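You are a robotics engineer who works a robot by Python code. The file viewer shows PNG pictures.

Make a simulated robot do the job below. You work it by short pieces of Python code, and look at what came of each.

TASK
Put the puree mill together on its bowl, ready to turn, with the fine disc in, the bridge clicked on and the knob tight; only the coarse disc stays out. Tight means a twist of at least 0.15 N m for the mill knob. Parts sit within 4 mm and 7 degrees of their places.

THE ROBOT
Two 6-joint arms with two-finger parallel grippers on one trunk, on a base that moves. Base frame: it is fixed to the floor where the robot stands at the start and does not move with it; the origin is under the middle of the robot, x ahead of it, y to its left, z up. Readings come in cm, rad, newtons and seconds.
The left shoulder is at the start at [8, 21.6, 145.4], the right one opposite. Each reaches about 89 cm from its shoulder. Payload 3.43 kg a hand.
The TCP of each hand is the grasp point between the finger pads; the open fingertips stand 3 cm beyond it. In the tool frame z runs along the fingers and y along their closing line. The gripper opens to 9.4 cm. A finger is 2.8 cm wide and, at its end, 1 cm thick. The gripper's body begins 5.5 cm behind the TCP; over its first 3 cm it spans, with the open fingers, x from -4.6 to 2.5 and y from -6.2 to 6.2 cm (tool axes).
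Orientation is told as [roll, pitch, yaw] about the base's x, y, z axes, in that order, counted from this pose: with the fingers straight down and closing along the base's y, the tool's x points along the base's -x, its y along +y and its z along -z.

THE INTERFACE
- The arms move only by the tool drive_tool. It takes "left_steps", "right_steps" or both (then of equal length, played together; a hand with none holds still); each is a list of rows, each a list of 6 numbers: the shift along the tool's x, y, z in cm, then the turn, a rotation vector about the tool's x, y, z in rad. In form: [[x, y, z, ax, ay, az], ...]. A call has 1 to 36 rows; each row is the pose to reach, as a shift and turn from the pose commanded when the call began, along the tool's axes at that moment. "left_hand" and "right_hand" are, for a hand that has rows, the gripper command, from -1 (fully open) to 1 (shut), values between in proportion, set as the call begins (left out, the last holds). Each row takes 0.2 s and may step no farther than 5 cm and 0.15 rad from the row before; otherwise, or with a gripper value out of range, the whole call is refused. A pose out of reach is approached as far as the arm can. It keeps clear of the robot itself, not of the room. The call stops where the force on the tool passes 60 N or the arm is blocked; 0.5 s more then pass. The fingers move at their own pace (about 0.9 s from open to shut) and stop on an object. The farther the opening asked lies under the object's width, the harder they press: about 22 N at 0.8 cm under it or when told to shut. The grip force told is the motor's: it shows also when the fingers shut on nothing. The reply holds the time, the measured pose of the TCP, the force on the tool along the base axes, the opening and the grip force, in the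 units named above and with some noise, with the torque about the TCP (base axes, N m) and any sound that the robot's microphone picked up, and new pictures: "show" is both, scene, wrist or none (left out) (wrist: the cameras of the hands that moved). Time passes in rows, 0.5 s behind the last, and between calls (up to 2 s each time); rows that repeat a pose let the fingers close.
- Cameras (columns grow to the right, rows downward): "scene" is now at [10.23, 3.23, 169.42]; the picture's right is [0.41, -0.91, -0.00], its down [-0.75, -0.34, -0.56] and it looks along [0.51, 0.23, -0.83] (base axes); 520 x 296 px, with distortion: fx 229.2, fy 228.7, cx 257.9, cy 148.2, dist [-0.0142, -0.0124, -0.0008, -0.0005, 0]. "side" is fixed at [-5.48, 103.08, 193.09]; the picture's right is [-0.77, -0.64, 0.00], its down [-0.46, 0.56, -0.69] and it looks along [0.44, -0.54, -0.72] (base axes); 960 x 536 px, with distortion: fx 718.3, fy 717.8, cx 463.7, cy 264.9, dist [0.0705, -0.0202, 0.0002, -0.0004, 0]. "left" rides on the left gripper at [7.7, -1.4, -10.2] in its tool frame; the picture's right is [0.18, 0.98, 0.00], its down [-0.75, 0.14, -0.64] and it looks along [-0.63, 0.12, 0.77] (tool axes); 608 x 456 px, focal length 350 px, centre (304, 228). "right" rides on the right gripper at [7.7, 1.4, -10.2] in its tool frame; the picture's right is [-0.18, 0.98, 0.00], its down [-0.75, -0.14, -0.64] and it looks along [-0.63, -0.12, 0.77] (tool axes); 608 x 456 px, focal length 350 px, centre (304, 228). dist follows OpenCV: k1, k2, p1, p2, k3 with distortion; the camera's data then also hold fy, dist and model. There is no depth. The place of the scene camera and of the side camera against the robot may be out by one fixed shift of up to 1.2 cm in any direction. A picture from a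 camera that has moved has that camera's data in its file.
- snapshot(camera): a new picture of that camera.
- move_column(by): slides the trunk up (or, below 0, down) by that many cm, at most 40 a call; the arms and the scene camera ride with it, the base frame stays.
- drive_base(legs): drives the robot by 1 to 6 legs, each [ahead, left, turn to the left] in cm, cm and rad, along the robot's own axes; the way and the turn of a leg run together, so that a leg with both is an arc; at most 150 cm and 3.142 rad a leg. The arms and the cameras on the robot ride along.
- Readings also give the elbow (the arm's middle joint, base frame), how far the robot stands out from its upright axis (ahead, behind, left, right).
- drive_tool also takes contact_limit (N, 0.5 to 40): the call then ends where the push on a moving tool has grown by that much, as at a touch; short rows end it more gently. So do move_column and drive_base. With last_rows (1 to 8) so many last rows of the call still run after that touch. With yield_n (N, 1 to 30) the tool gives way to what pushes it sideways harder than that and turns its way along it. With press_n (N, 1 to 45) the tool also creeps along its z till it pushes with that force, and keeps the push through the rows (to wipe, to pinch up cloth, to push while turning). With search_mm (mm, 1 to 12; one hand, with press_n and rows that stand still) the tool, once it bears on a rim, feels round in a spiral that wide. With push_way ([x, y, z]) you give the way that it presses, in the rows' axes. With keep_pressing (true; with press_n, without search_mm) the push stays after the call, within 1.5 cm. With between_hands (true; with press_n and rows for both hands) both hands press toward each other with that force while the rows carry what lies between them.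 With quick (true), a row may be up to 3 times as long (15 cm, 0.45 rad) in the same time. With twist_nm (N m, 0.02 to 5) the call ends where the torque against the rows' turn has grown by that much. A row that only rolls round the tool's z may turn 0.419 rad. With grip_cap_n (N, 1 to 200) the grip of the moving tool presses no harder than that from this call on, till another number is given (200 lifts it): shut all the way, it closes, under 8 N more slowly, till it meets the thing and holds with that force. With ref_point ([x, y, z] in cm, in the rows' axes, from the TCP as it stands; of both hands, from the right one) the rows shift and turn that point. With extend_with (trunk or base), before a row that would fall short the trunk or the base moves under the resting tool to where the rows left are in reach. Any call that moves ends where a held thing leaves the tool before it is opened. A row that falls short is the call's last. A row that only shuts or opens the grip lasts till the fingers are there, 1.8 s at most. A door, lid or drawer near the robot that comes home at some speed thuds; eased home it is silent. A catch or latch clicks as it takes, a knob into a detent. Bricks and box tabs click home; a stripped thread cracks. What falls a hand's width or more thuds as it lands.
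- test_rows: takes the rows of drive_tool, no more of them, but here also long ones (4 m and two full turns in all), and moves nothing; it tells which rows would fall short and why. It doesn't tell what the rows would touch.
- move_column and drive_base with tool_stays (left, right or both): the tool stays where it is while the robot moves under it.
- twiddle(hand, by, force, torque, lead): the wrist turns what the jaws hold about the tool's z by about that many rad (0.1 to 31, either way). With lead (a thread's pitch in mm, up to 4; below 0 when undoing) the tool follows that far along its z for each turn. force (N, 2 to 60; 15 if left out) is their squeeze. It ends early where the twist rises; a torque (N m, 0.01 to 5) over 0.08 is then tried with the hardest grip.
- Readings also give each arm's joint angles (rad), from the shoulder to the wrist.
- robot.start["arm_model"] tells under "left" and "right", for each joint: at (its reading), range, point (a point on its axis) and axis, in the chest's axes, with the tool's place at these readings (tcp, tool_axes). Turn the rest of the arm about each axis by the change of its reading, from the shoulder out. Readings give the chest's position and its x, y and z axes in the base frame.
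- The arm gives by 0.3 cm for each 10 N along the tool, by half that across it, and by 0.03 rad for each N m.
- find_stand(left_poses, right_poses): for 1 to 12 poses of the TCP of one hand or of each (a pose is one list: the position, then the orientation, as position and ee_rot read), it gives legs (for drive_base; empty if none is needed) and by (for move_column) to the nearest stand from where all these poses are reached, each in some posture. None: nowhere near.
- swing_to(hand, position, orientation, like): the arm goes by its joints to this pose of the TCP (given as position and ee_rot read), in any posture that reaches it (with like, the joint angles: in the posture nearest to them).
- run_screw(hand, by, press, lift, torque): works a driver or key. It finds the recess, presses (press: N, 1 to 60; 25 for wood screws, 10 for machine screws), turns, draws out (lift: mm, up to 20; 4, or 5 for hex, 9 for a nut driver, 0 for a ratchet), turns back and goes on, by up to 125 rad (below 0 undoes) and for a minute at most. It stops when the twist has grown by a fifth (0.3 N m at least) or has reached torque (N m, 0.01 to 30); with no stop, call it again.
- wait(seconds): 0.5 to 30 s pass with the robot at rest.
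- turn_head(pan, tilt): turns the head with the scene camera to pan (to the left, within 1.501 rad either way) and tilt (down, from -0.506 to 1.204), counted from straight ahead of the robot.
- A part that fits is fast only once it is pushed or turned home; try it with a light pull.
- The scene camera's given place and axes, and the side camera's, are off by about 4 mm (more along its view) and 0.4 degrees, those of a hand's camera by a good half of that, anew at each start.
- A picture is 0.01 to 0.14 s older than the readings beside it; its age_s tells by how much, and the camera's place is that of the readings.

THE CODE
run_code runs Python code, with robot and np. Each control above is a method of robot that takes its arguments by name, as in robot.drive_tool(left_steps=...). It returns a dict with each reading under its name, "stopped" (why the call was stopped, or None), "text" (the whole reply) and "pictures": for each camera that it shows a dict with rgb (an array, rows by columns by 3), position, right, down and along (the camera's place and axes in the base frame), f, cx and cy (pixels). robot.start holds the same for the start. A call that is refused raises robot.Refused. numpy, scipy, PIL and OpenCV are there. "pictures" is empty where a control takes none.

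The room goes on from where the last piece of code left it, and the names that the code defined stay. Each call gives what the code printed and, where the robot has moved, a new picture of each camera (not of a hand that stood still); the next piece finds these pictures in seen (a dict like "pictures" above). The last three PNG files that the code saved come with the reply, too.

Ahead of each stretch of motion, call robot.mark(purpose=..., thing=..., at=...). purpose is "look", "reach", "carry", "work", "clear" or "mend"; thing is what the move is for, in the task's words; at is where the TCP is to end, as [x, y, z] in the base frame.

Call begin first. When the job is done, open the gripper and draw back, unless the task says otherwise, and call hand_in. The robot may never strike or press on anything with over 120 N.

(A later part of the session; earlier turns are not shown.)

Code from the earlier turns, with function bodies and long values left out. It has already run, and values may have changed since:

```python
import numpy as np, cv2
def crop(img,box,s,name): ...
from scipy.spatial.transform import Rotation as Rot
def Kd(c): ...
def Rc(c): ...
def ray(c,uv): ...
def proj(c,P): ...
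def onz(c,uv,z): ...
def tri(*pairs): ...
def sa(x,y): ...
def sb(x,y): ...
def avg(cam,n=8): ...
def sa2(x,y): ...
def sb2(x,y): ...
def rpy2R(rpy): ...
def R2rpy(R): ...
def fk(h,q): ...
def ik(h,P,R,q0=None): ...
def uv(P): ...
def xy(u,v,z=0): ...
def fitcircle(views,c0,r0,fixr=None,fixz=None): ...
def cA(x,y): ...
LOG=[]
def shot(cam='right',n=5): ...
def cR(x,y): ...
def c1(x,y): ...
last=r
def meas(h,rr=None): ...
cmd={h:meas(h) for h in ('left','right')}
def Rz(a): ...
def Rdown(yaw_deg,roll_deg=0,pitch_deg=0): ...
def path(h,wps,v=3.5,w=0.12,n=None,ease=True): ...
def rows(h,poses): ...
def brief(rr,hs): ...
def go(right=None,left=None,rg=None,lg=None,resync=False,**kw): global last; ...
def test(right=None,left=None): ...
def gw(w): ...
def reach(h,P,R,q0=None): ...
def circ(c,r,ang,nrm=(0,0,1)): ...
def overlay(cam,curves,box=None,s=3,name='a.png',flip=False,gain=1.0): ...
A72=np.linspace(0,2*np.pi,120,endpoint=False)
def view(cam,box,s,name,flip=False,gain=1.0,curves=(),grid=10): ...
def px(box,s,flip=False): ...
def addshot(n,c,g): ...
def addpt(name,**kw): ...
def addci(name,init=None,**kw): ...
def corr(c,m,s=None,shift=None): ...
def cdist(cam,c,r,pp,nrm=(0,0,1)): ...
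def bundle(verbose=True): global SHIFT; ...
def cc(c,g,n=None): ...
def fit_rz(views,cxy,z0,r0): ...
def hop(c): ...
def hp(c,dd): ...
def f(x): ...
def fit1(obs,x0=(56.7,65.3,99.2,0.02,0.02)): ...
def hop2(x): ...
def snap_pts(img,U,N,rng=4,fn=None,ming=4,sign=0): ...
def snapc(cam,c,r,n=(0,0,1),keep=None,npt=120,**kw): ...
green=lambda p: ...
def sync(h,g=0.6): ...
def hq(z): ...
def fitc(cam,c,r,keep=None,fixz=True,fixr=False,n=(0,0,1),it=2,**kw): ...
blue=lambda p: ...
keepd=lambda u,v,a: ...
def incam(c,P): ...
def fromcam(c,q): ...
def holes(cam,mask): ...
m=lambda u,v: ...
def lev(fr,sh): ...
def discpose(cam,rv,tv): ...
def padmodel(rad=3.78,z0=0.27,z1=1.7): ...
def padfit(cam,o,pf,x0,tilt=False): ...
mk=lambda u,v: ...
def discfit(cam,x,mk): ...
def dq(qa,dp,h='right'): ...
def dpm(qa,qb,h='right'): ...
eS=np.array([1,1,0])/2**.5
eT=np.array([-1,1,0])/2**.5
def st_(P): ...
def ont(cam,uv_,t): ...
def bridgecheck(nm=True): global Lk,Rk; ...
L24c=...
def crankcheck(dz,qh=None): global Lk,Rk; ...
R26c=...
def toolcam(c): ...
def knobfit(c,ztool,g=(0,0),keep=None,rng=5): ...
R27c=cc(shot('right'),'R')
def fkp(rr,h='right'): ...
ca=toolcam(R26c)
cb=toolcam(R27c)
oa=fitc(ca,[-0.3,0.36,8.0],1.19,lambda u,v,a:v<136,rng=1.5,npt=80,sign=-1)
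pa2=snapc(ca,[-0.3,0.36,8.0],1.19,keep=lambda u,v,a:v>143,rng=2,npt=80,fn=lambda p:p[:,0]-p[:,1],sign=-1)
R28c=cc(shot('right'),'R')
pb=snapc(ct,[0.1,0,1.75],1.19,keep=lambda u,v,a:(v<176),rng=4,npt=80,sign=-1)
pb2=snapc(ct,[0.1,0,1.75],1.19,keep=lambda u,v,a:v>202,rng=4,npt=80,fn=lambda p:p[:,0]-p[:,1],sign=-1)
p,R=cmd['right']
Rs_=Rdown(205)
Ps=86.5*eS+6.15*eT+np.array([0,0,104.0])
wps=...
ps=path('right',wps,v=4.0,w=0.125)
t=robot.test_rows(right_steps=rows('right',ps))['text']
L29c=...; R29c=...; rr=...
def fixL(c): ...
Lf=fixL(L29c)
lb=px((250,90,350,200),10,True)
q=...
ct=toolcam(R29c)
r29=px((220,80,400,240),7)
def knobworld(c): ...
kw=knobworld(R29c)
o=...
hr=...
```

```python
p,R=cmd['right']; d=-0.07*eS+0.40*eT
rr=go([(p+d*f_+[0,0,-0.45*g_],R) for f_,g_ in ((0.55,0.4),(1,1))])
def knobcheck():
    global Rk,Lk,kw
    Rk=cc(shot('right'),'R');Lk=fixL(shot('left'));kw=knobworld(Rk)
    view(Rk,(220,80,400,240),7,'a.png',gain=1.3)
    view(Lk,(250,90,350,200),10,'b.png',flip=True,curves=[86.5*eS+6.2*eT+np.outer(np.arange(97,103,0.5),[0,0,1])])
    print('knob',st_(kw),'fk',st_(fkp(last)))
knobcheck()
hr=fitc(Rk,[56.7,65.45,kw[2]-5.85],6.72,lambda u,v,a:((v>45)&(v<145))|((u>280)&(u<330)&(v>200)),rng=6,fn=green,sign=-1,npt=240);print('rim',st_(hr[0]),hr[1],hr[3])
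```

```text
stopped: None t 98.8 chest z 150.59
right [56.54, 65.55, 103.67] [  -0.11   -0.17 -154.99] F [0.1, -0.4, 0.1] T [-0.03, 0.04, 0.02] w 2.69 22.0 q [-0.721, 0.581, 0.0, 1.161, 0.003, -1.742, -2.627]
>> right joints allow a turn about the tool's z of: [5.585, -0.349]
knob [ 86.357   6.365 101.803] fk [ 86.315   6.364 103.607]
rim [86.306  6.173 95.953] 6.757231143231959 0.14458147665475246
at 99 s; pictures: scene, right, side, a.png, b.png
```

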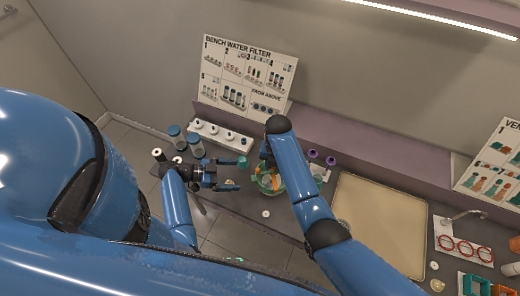

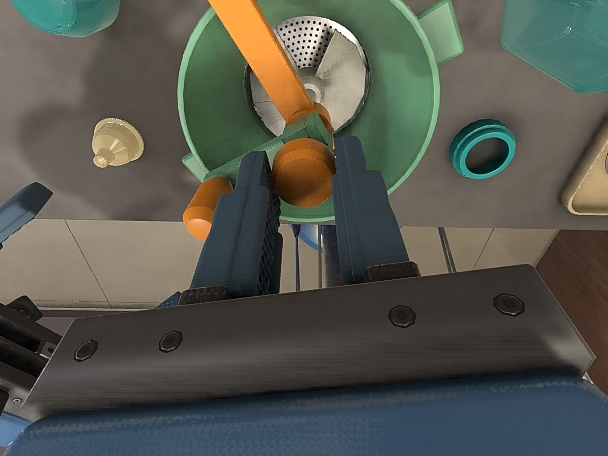

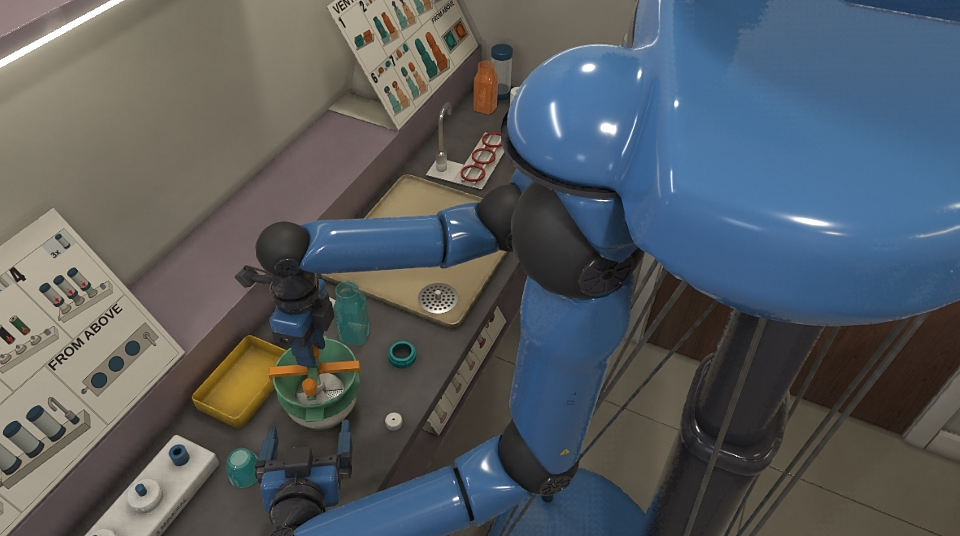

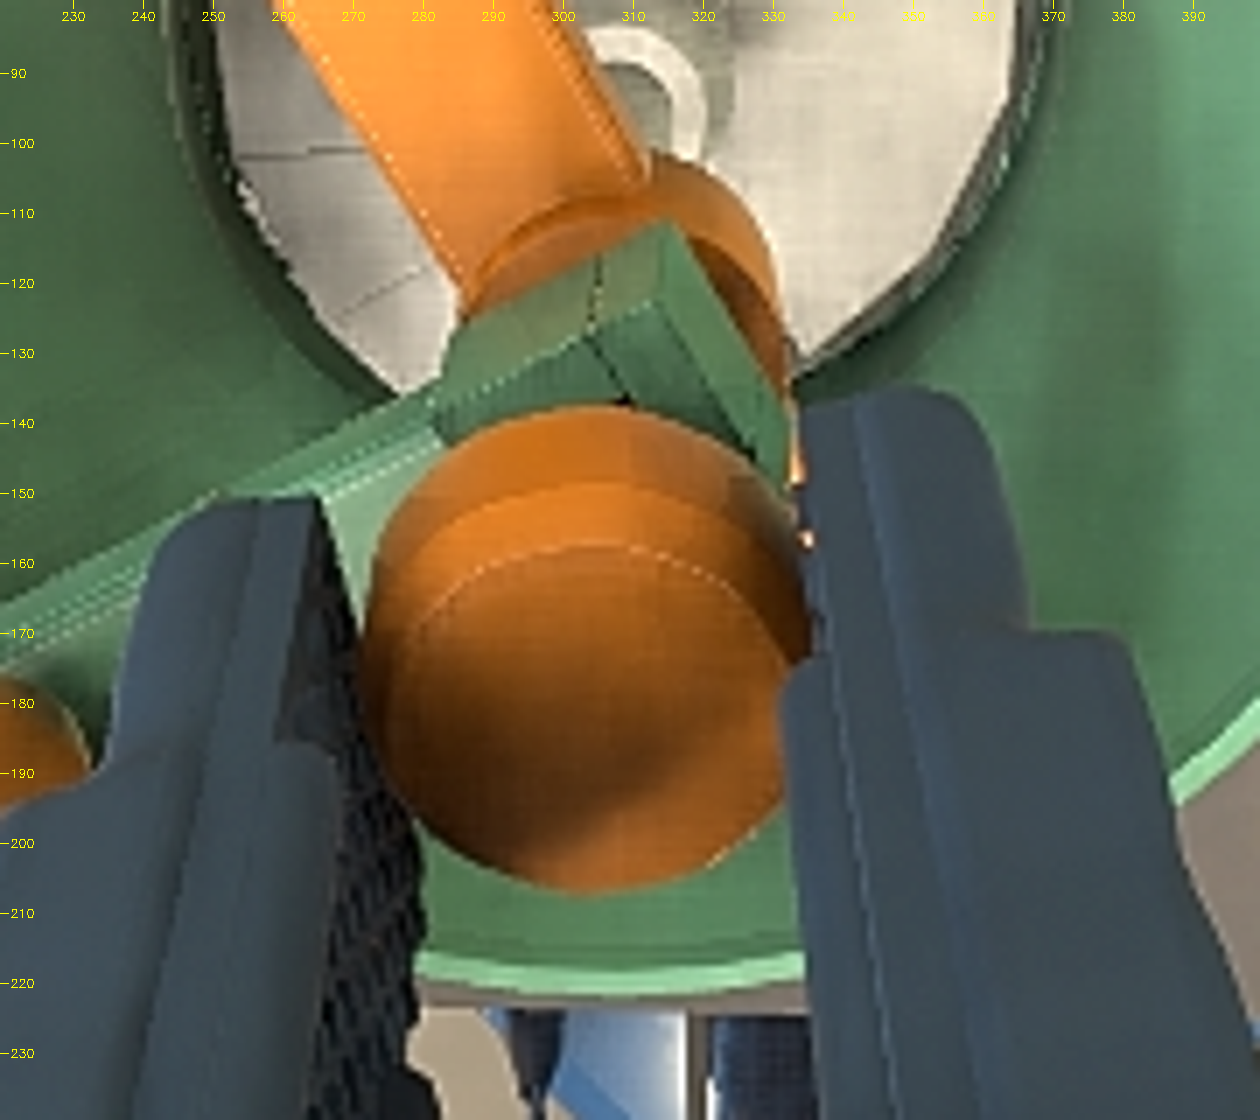

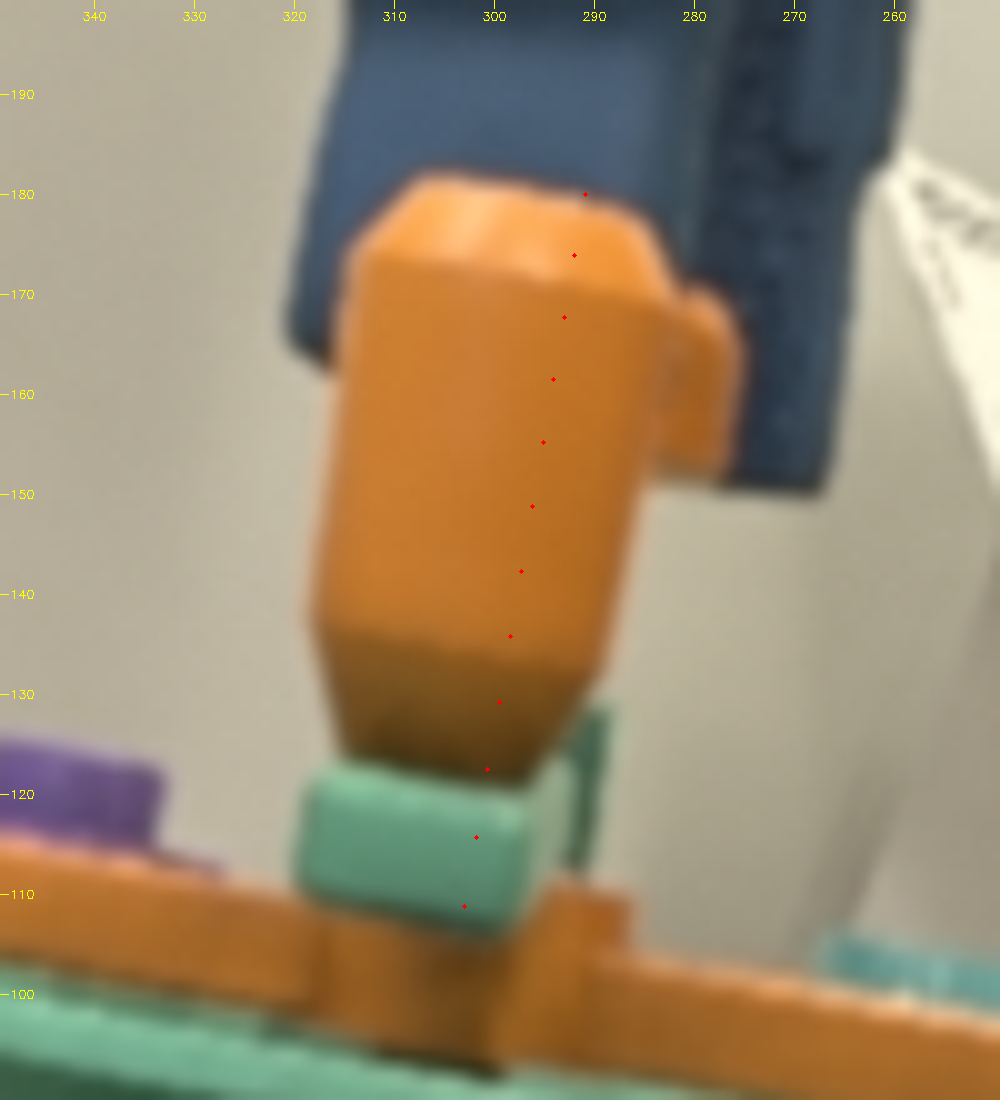

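```python
p,R=cmd['right']; d=-0.10*eT
ps=[(p+d+[0,0,-dz],R) for dz in (0.1,0.25,0.4,0.55,0.7,0.85,1.0,1.15,1.3,1.45,1.6)]
rr=go(ps,contact_limit=3)
knobcheck()
hr=fitc(Rk,[56.7,65.45,95.95],6.72,lambda u,v,a:((v>45)&(v<145))|((u>280)&(u<330)&(v>200)),rng=6,fn=green,sign=-1,npt=240);print('rim',st_(hr[0]),hr[1],hr[3])
```

```text
stopped: stopped in row 6 (right hand): the force on the tool changed by as much as was asked; the commanded pose now lies on the row's line, as far along as the tool got t 100.4 chest z 150.59
right [56.46, 65.65, 103.0] [  -0.11   -0.17 -154.99] F [0.7, -0.8, 0.8] T [-0.02, -0.01, -0.04] w 2.69 22.5 q [-0.721, 0.581, 0.0, 1.147, 0.002, -1.728, -2.627]
>> right joints allow a turn about the tool's z of: [5.585, -0.349]
>> stopped in row 6 (right hand): the force on the tool changed by as much as was asked; the commanded pose now lies on the row's line, as far along as the tool got
knob [ 86.288   6.469 101.443] fk [ 86.34    6.333 103.157]
rim [86.165  6.304 95.95 ] 6.799231638555102 0.13830879864700404
at 100 s; pictures: scene, right, side, a.png, b.png
```

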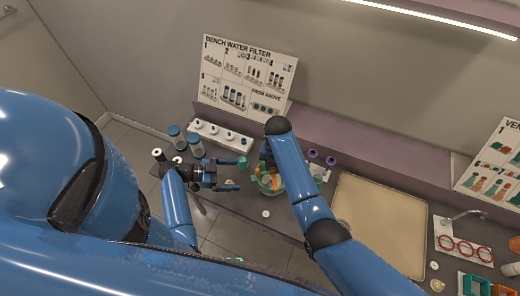

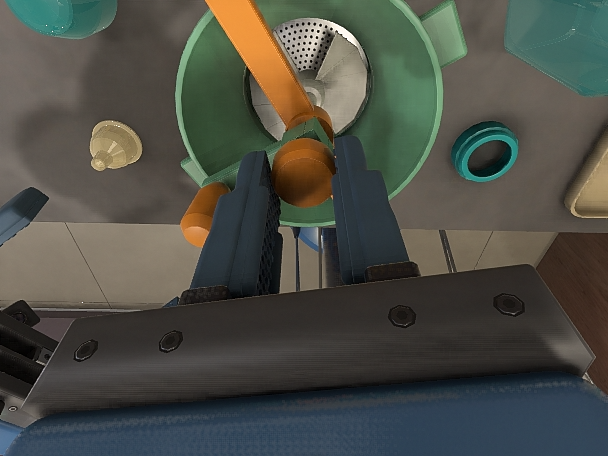

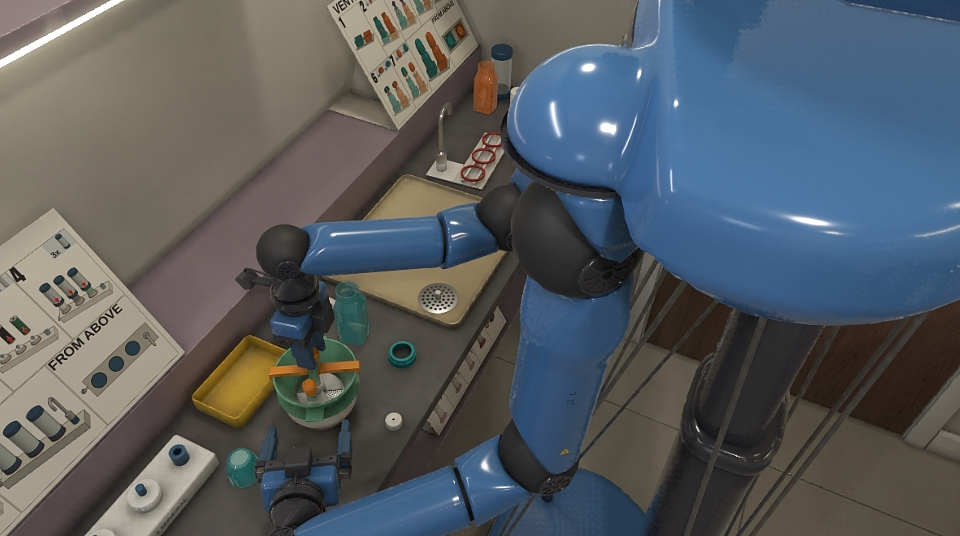

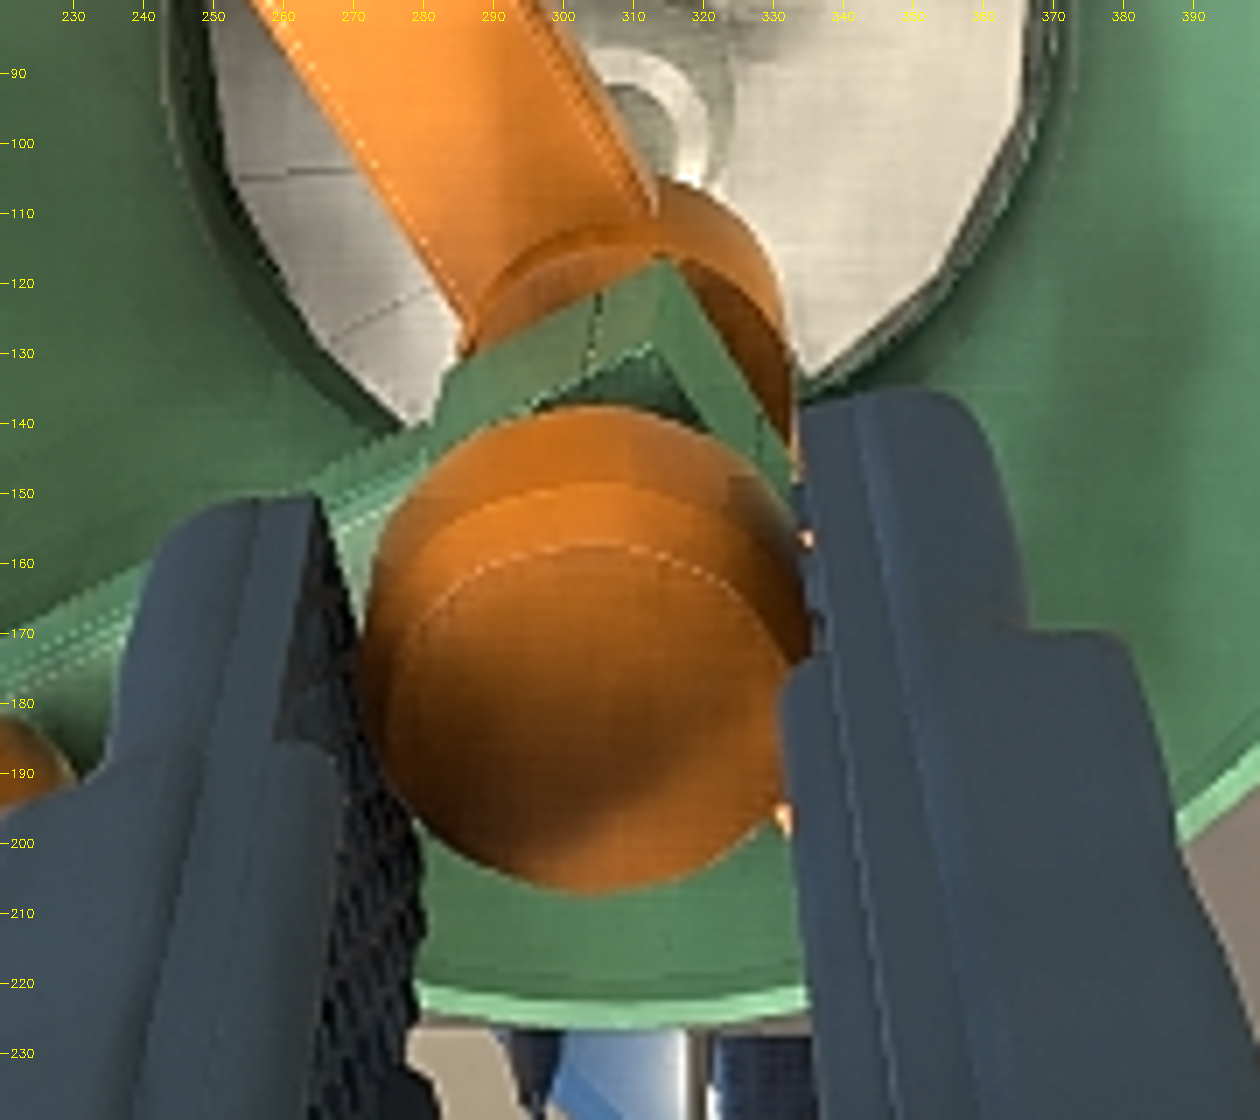

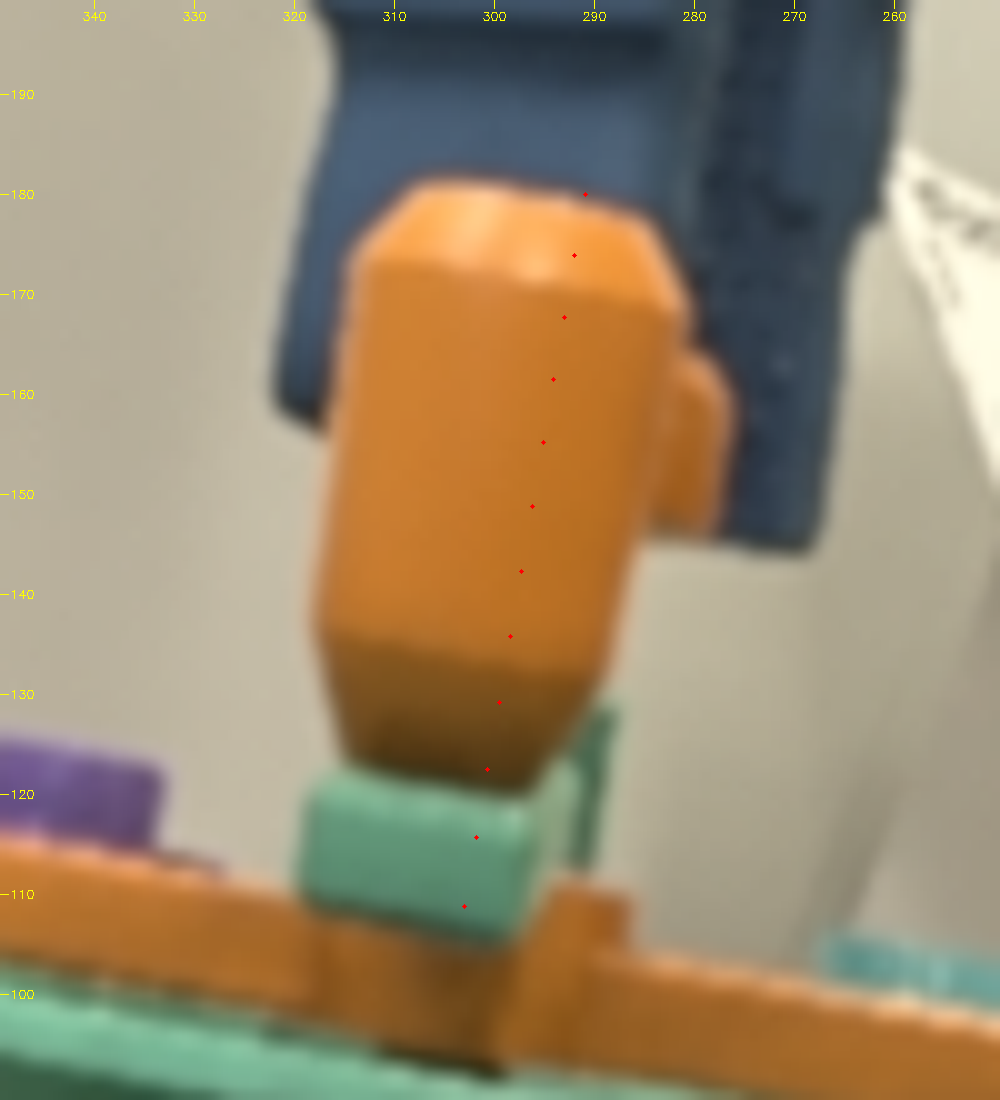

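```python
p,R=cmd['right']; d=-0.15*eT-0.03*eS
ps=[(p+d*f_+[0,0,-dz],R) for f_,dz in ((0.7,0.0),(1,0.05),(1,0.17),(1,0.3),(1,0.45),(1,0.6),(1,0.75),(1,0.9))]
rr=go(ps,contact_limit=5)
knobcheck()
hr=fitc(Rk,[56.7,65.45,95.95],6.72,lambda u,v,a:((v>45)&(v<145))|((u>280)&(u<330)&(v>200)),rng=6,fn=green,sign=-1,npt=240);print('rim',st_(hr[0]),hr[1],hr[3])
```

```text
stopped: stopped in row 8 (right hand): the force on the tool changed by as much as was asked; the commanded pose now lies on the row's line, as far along as the tool got t 102.6 chest z 150.59
right [56.59, 65.56, 102.53] [  -0.17   -0.17 -154.99] F [-0.5, -1.0, -1.0] T [0.0, 0.0, 0.01] w 2.69 21.7 q [-0.717, 0.579, 0.0, 1.131, 0.003, -1.71, -2.63]
>> right joints allow a turn about the tool's z of: [5.585, -0.349]
>> stopped in row 8 (right hand): the force on the tool changed by as much as was asked; the commanded pose now lies on the row's line, as far along as the tool got
knob [ 86.333   6.252 100.9  ] fk [ 86.313   6.138 102.545]
rim [86.21  6.31 95.95] 6.823092943570973 0.13270345762223829
at 103 s; pictures: scene, right, side, a.png, b.png
```

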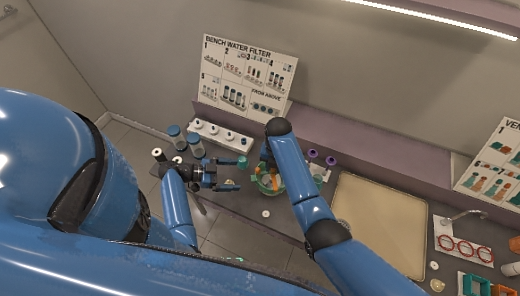

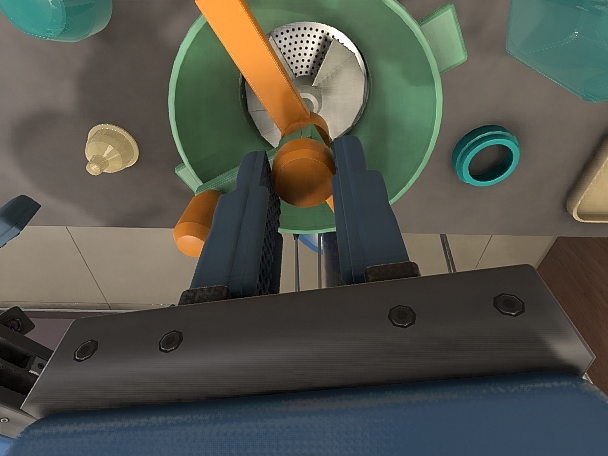

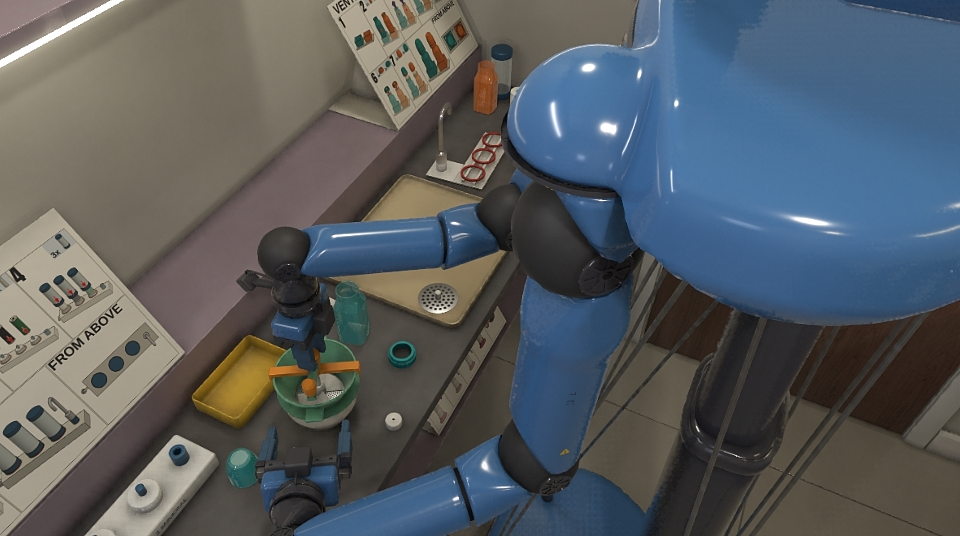

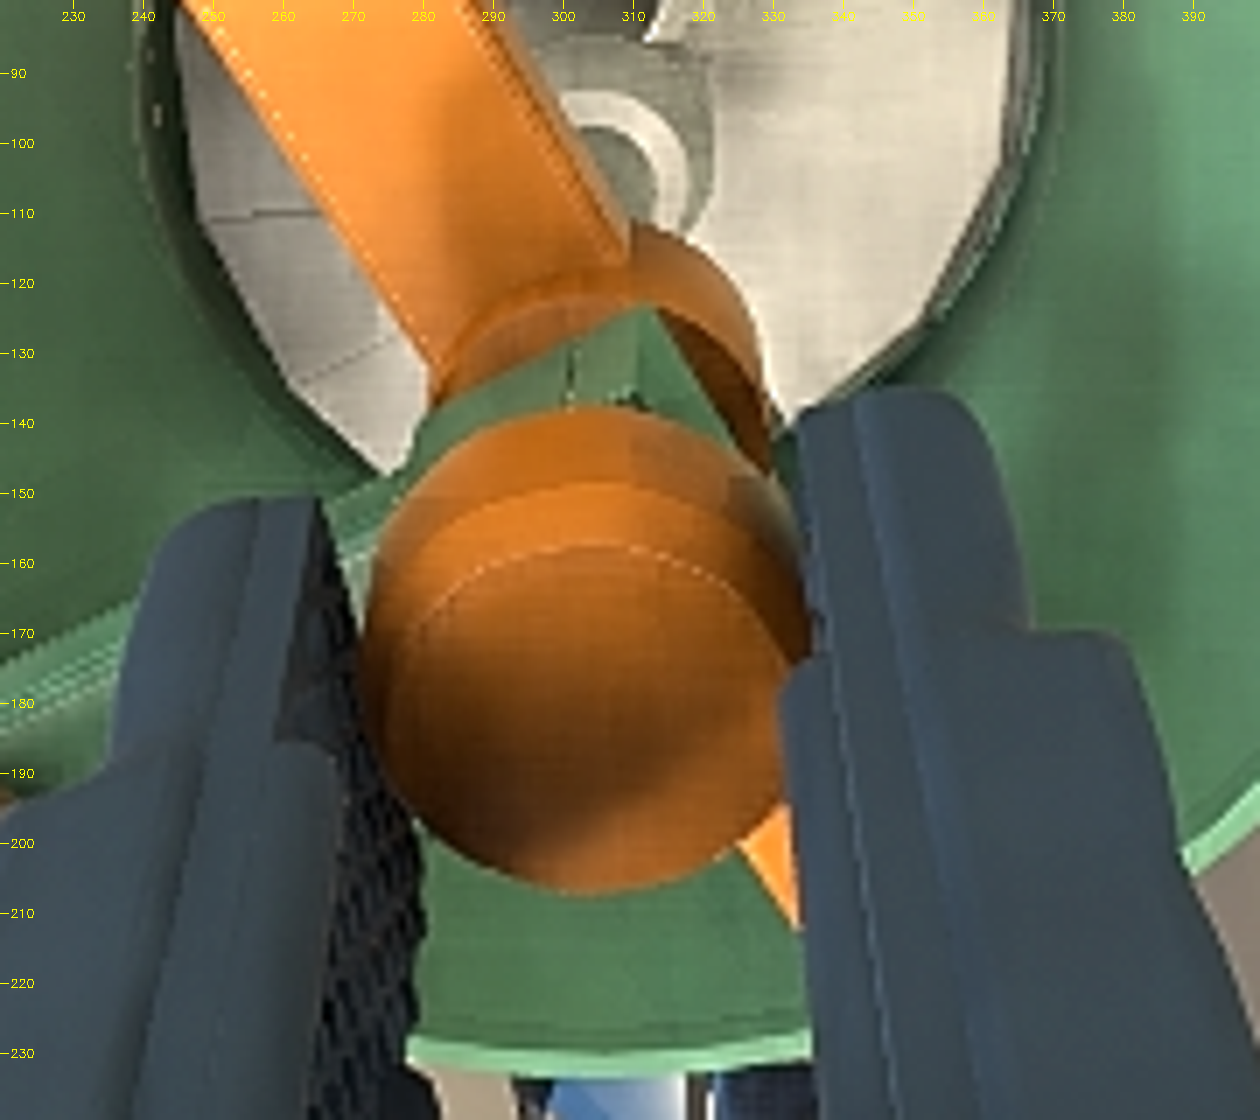

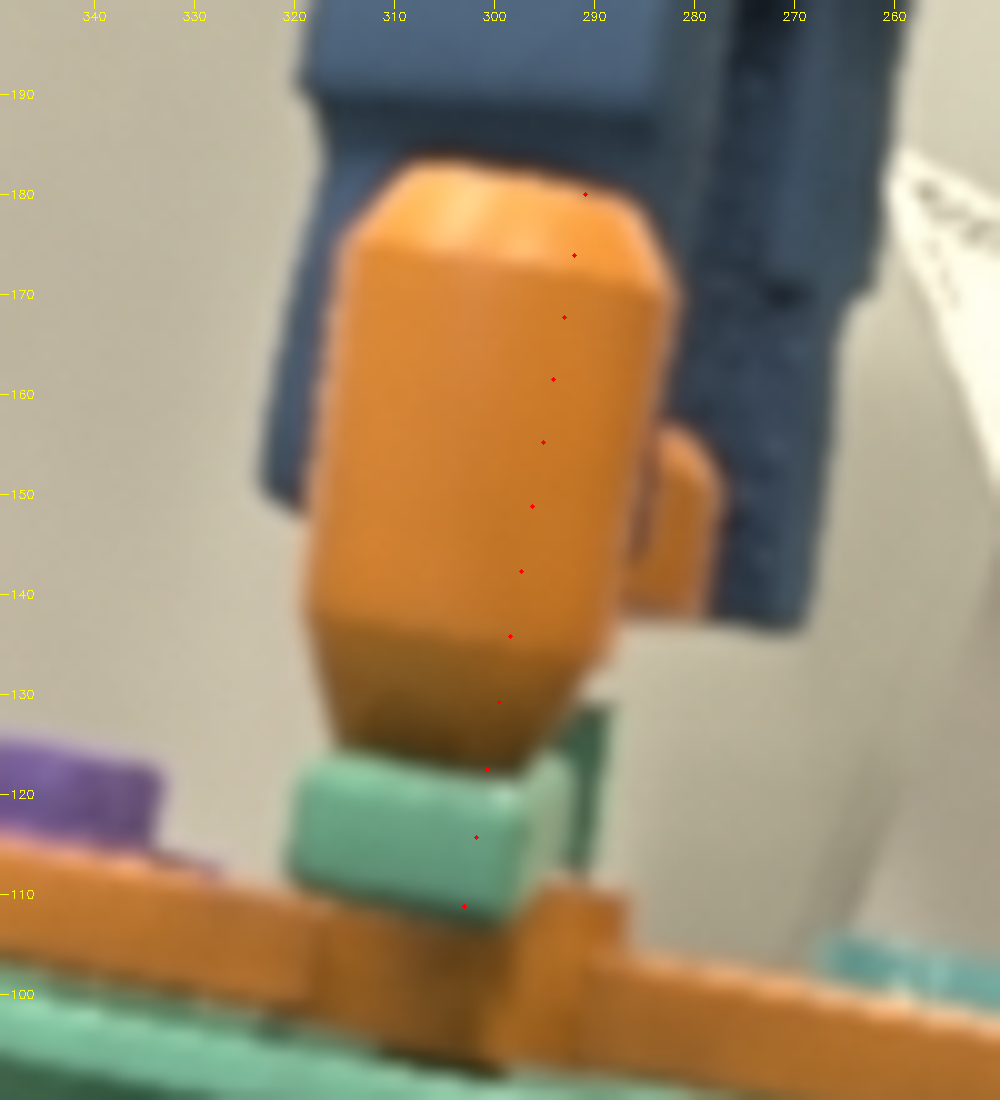

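```python
for q in [(303,615),(618,650),(340,243),(680,295)]: print(ont(Lk,lb(*q),11.9))
hs=np.mean([ont(Lk,lb(*q),11.9) for q in [(303,615),(618,650),(340,243),(680,295)]],0);print(hs)
ms=[meas('left',r_) for r_ in LOG[1:]]
cmd['left']=(np.mean([m_[0] for m_ in ms],0),Rot.from_matrix([m_[1] for m_ in ms]).mean().as_matrix());print(st_(cmd['left'][0]),np.degrees(R2rpy(cmd['left'][1])))
Rl=cmd['left'][1]
tip=hs[0]*eS+11.2*eT+np.array([0,0,100.0]);Pl2=tip-3*Rl[:,2];print(Pl2,st_(Pl2))
pl=path('left',[(Pl2+3*eT+[0,0,-0.1],Rl),(Pl2,Rl)],v=1.6);print(len(pl))
t=robot.test_rows(left_steps=rows('left',pl))['text'];print(t)
if 'every row' in t:
    robot.mark(purpose='reach',thing='crank handle',at=list(Pl2))
    rr=go(None,pl,lg=gw(3.8))
    L31c=cc(shot('left'),'L');R31c=cc(shot('right'),'R')
    view(L31c,(180,0,440,290),4,'a.png',flip=True)
    view(R31c,(60,120,300,330),5,'b.png',gain=1.3)
```

```text
[87.364 11.9   98.393]
[85.42  11.9   98.517]
[ 87.574  11.9   100.704]
[ 85.385  11.9   100.728]
[86.436 11.9   99.585]
[ 85.897  22.055 100.281] [ -0.183 -70.024 -44.527]
[ 51.196  71.023 101.025] [ 86.422  14.019 101.025]
8
every row is in reach
stopped: None t 104.4 chest z 150.59
left [51.43, 71.05, 101.09] [ -0.29 -69.9  -44.58] F [1.4, 0.6, 0.3] T [-0.01, -0.02, -0.01] w 3.76 0.0 q [0.532, -0.098, 0.0, 1.592, 1.223, -1.52, -1.632]
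>> left joints allow a turn about the tool's z of: [1.222, -4.538]
at 104 s; pictures: scene, left, side, a.png, b.png
```

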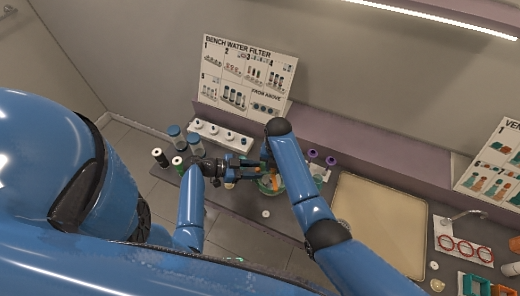

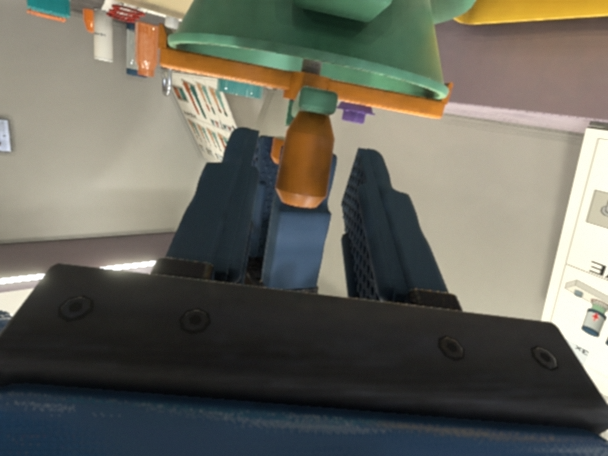

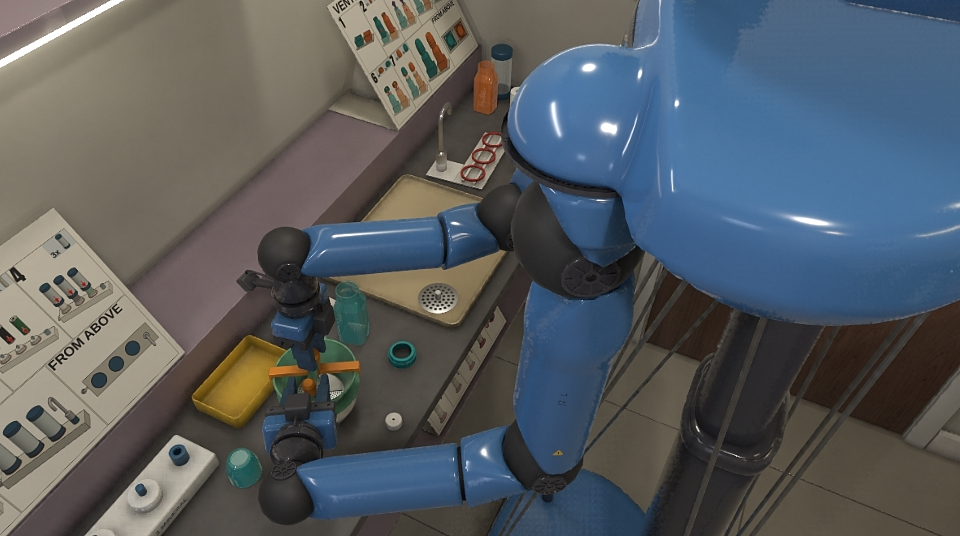

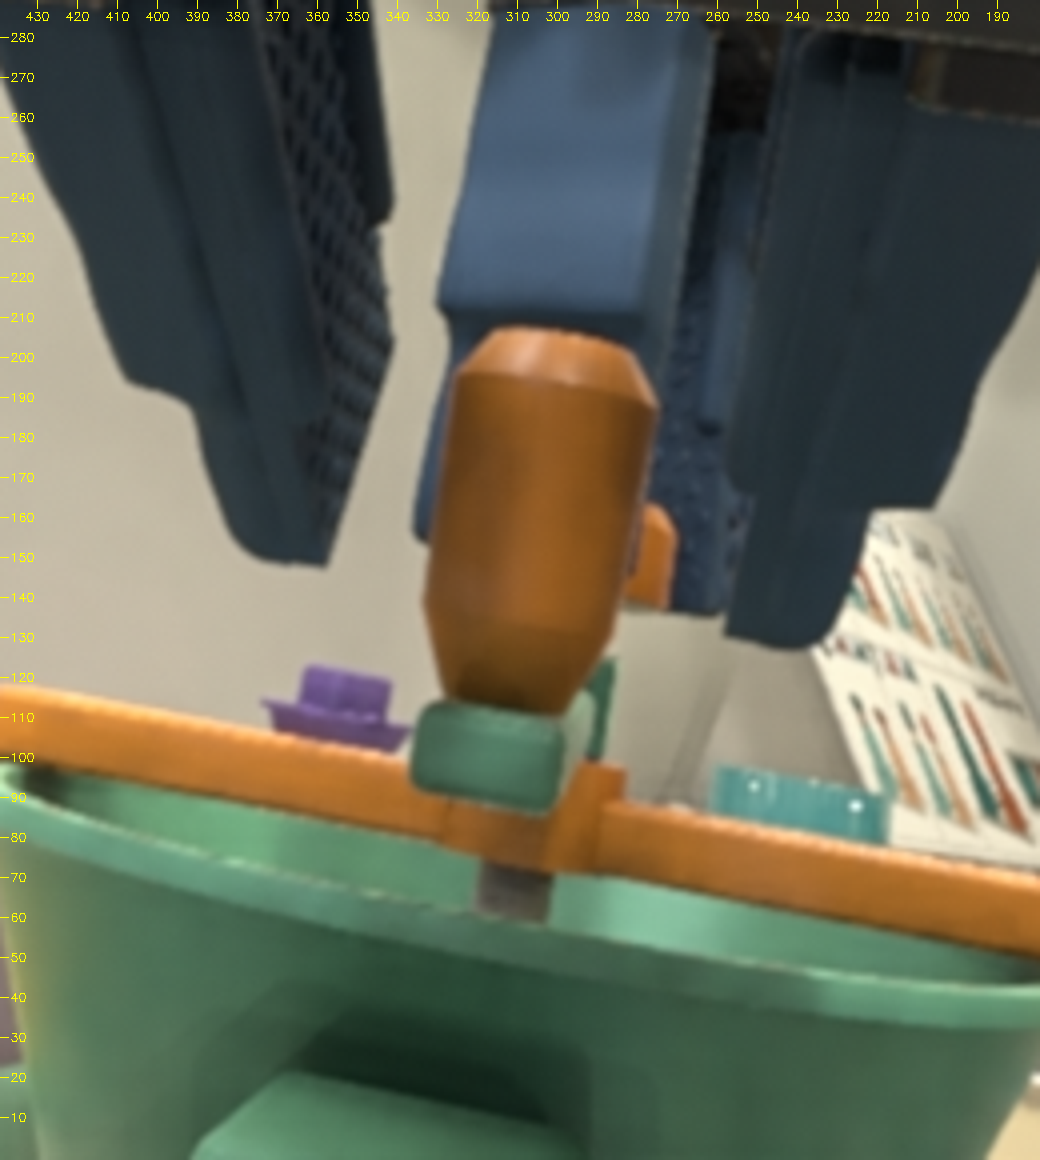

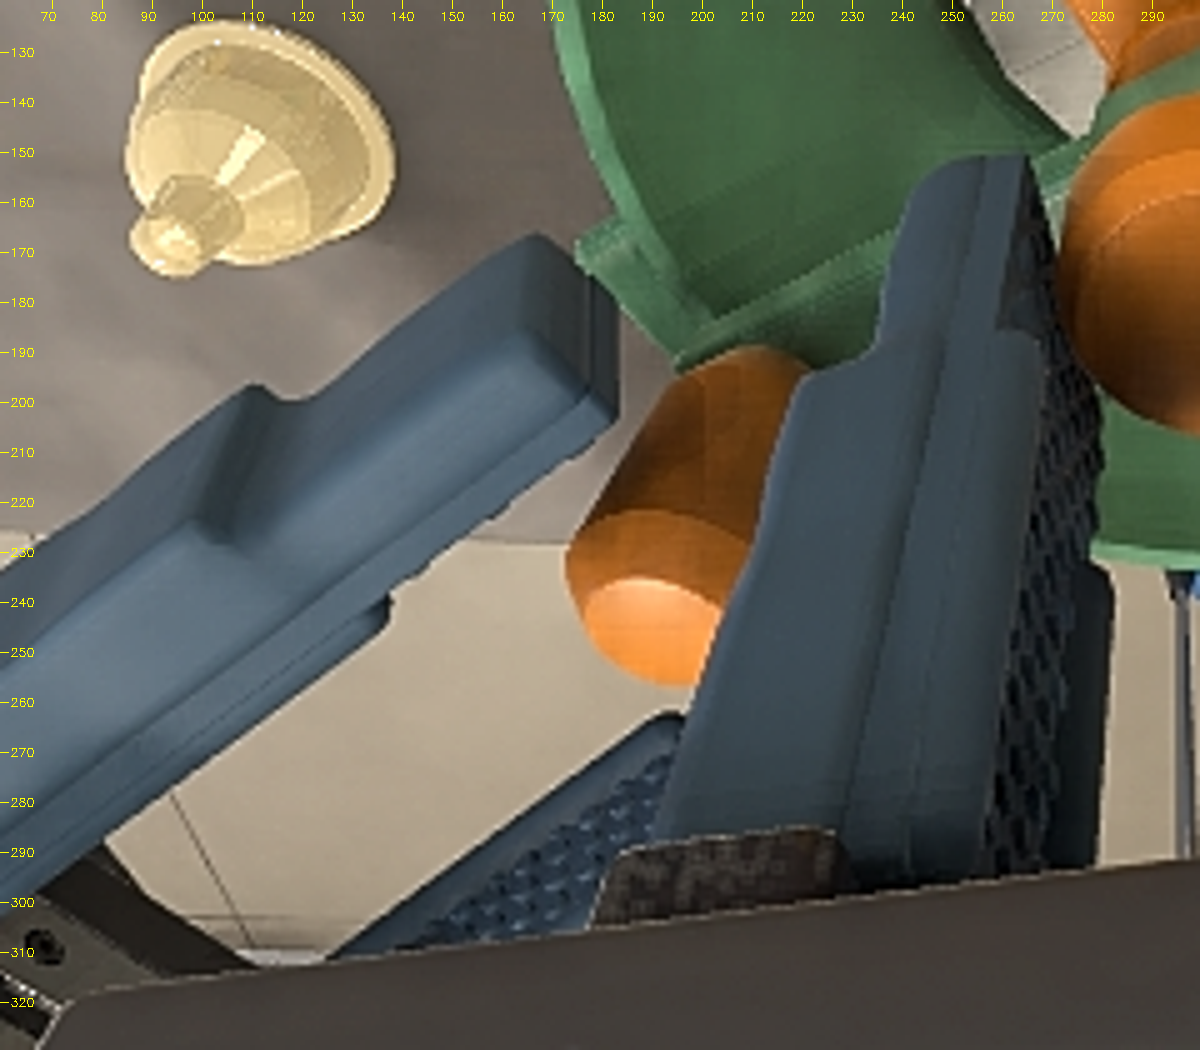

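```python
print('tip corner',st_(onz(R31c,(183.4,204),101.35)),st_(onz(R31c,(183,180),98.8)),'handle top',st_(onz(R31c,(190.5,246),101.2)),'knob',st_(knobworld(R31c)))
robot.mark(purpose='work',thing='crank handle',at=list(Pl2))
rr=go(None,[cmd['left']],lg=gw(2.0))
roll=[[0,0,0,0,0,0.3*i] for i in range(1,11)]
print(robot.test_rows(right_steps=roll)['text'])
roll=[[0,0,0,0,0,0.3*i] for i in range(1,19)]
print(robot.test_rows(right_steps=roll)['text'])
print(rr['right_contact_force'],rr['right_wrist_torque'],rr['right_position'])
```

```text
tip corner [ 88.212  10.824 101.35 ] [88.22  11.757 98.8  ] handle top [ 86.225  12.307 101.2  ] knob [ 86.33    6.254 100.906]
stopped: None t 105.2 chest z 150.59
left [51.44, 71.08, 101.12] [ -0.29 -69.9  -44.4 ] F [-0.2, -0.2, 1.0] T [0.06, -0.01, -0.01] w 2.09 1.6 q [0.532, -0.098, 0.0, 1.593, 1.223, -1.52, -1.632]
>> left joints allow a turn about the tool's z of: [1.222, -4.538]
every row is in reach
every row is in reach
[0.4, 0.5, 1.8] [0.02, -0.01, 0.0] [56.59, 65.56, 102.53]
at 105 s; pictures: scene, left, side
```

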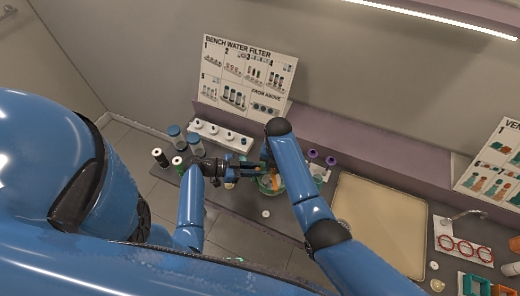

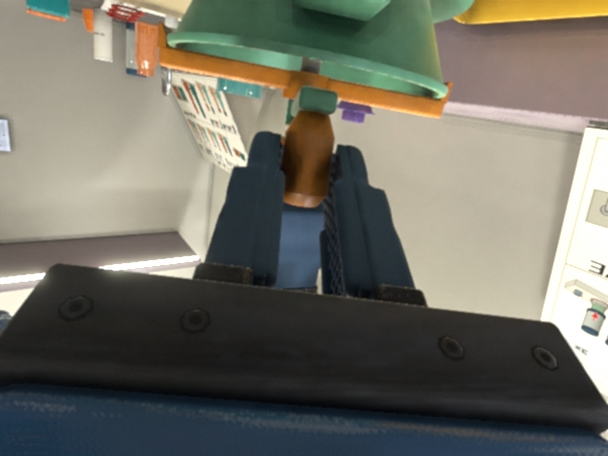

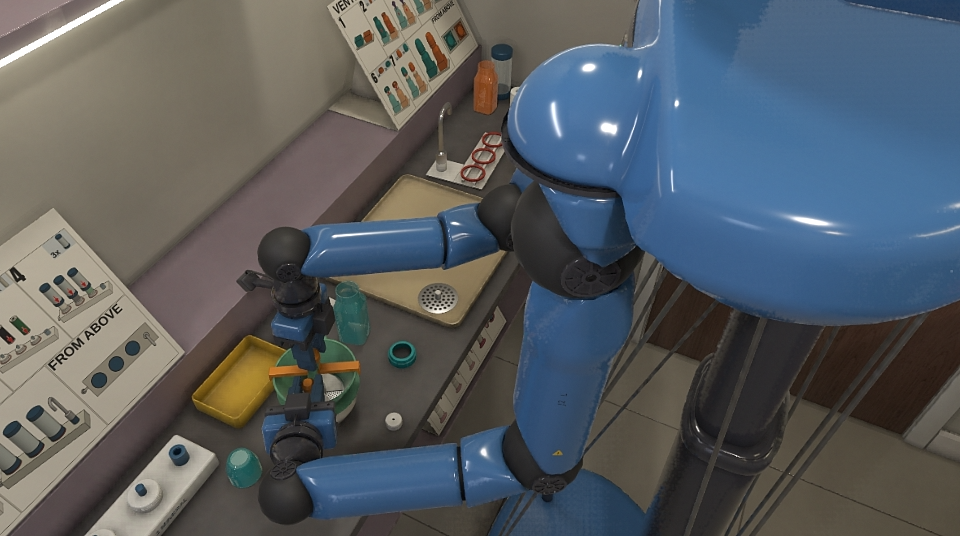

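```python
robot.mark(purpose='work',thing='mill knob',at=[56.6,65.55,102.1])
z0=fkp(last)[2]
ang=np.cumsum([0.1,0.2]+[0.27]*18+[0.16,0.08]);print(ang[-1])
rr=robot.drive_tool(right_steps=[[0,0,0,0,0,float(a)] for a in ang],press_n=4,twist_nm=0.1);last=rr;LOG.append(rr);brief(rr,['right','left']);cmd['right']=meas('right')
print('sunk',z0-fkp(rr)[2])
L32c=cc(shot('left'),'L');R32c=cc(shot('right'),'R')
view(L32c,(140,20,470,220),4,'a.png',flip=True)
```

```text
5.399999999999999
stopped: None t 110.0 chest z 150.6
right [56.58, 65.4, 102.45] [   0.17   -0.29 -104.56] F [-0.7, -2.3, 4.1] T [-0.05, 0.09, 0.07] w 2.69 22.2 q [-0.721, 0.581, 0.0, 1.124, -0.005, -1.71, 2.775]
left [51.12, 70.99, 101.19] [ -0.23 -69.9  -44.46] F [-0.4, 1.5, 0.2] T [-0.02, -0.05, 0.07] w 2.09 2.4 q [0.534, -0.098, 0.0, 1.593, 1.223, -1.52, -1.632]
>> right joints allow a turn about the tool's z of: [0.175, -5.76]
sunk 0.07300499159924811
at 110 s; pictures: scene, right, side, a.png
```

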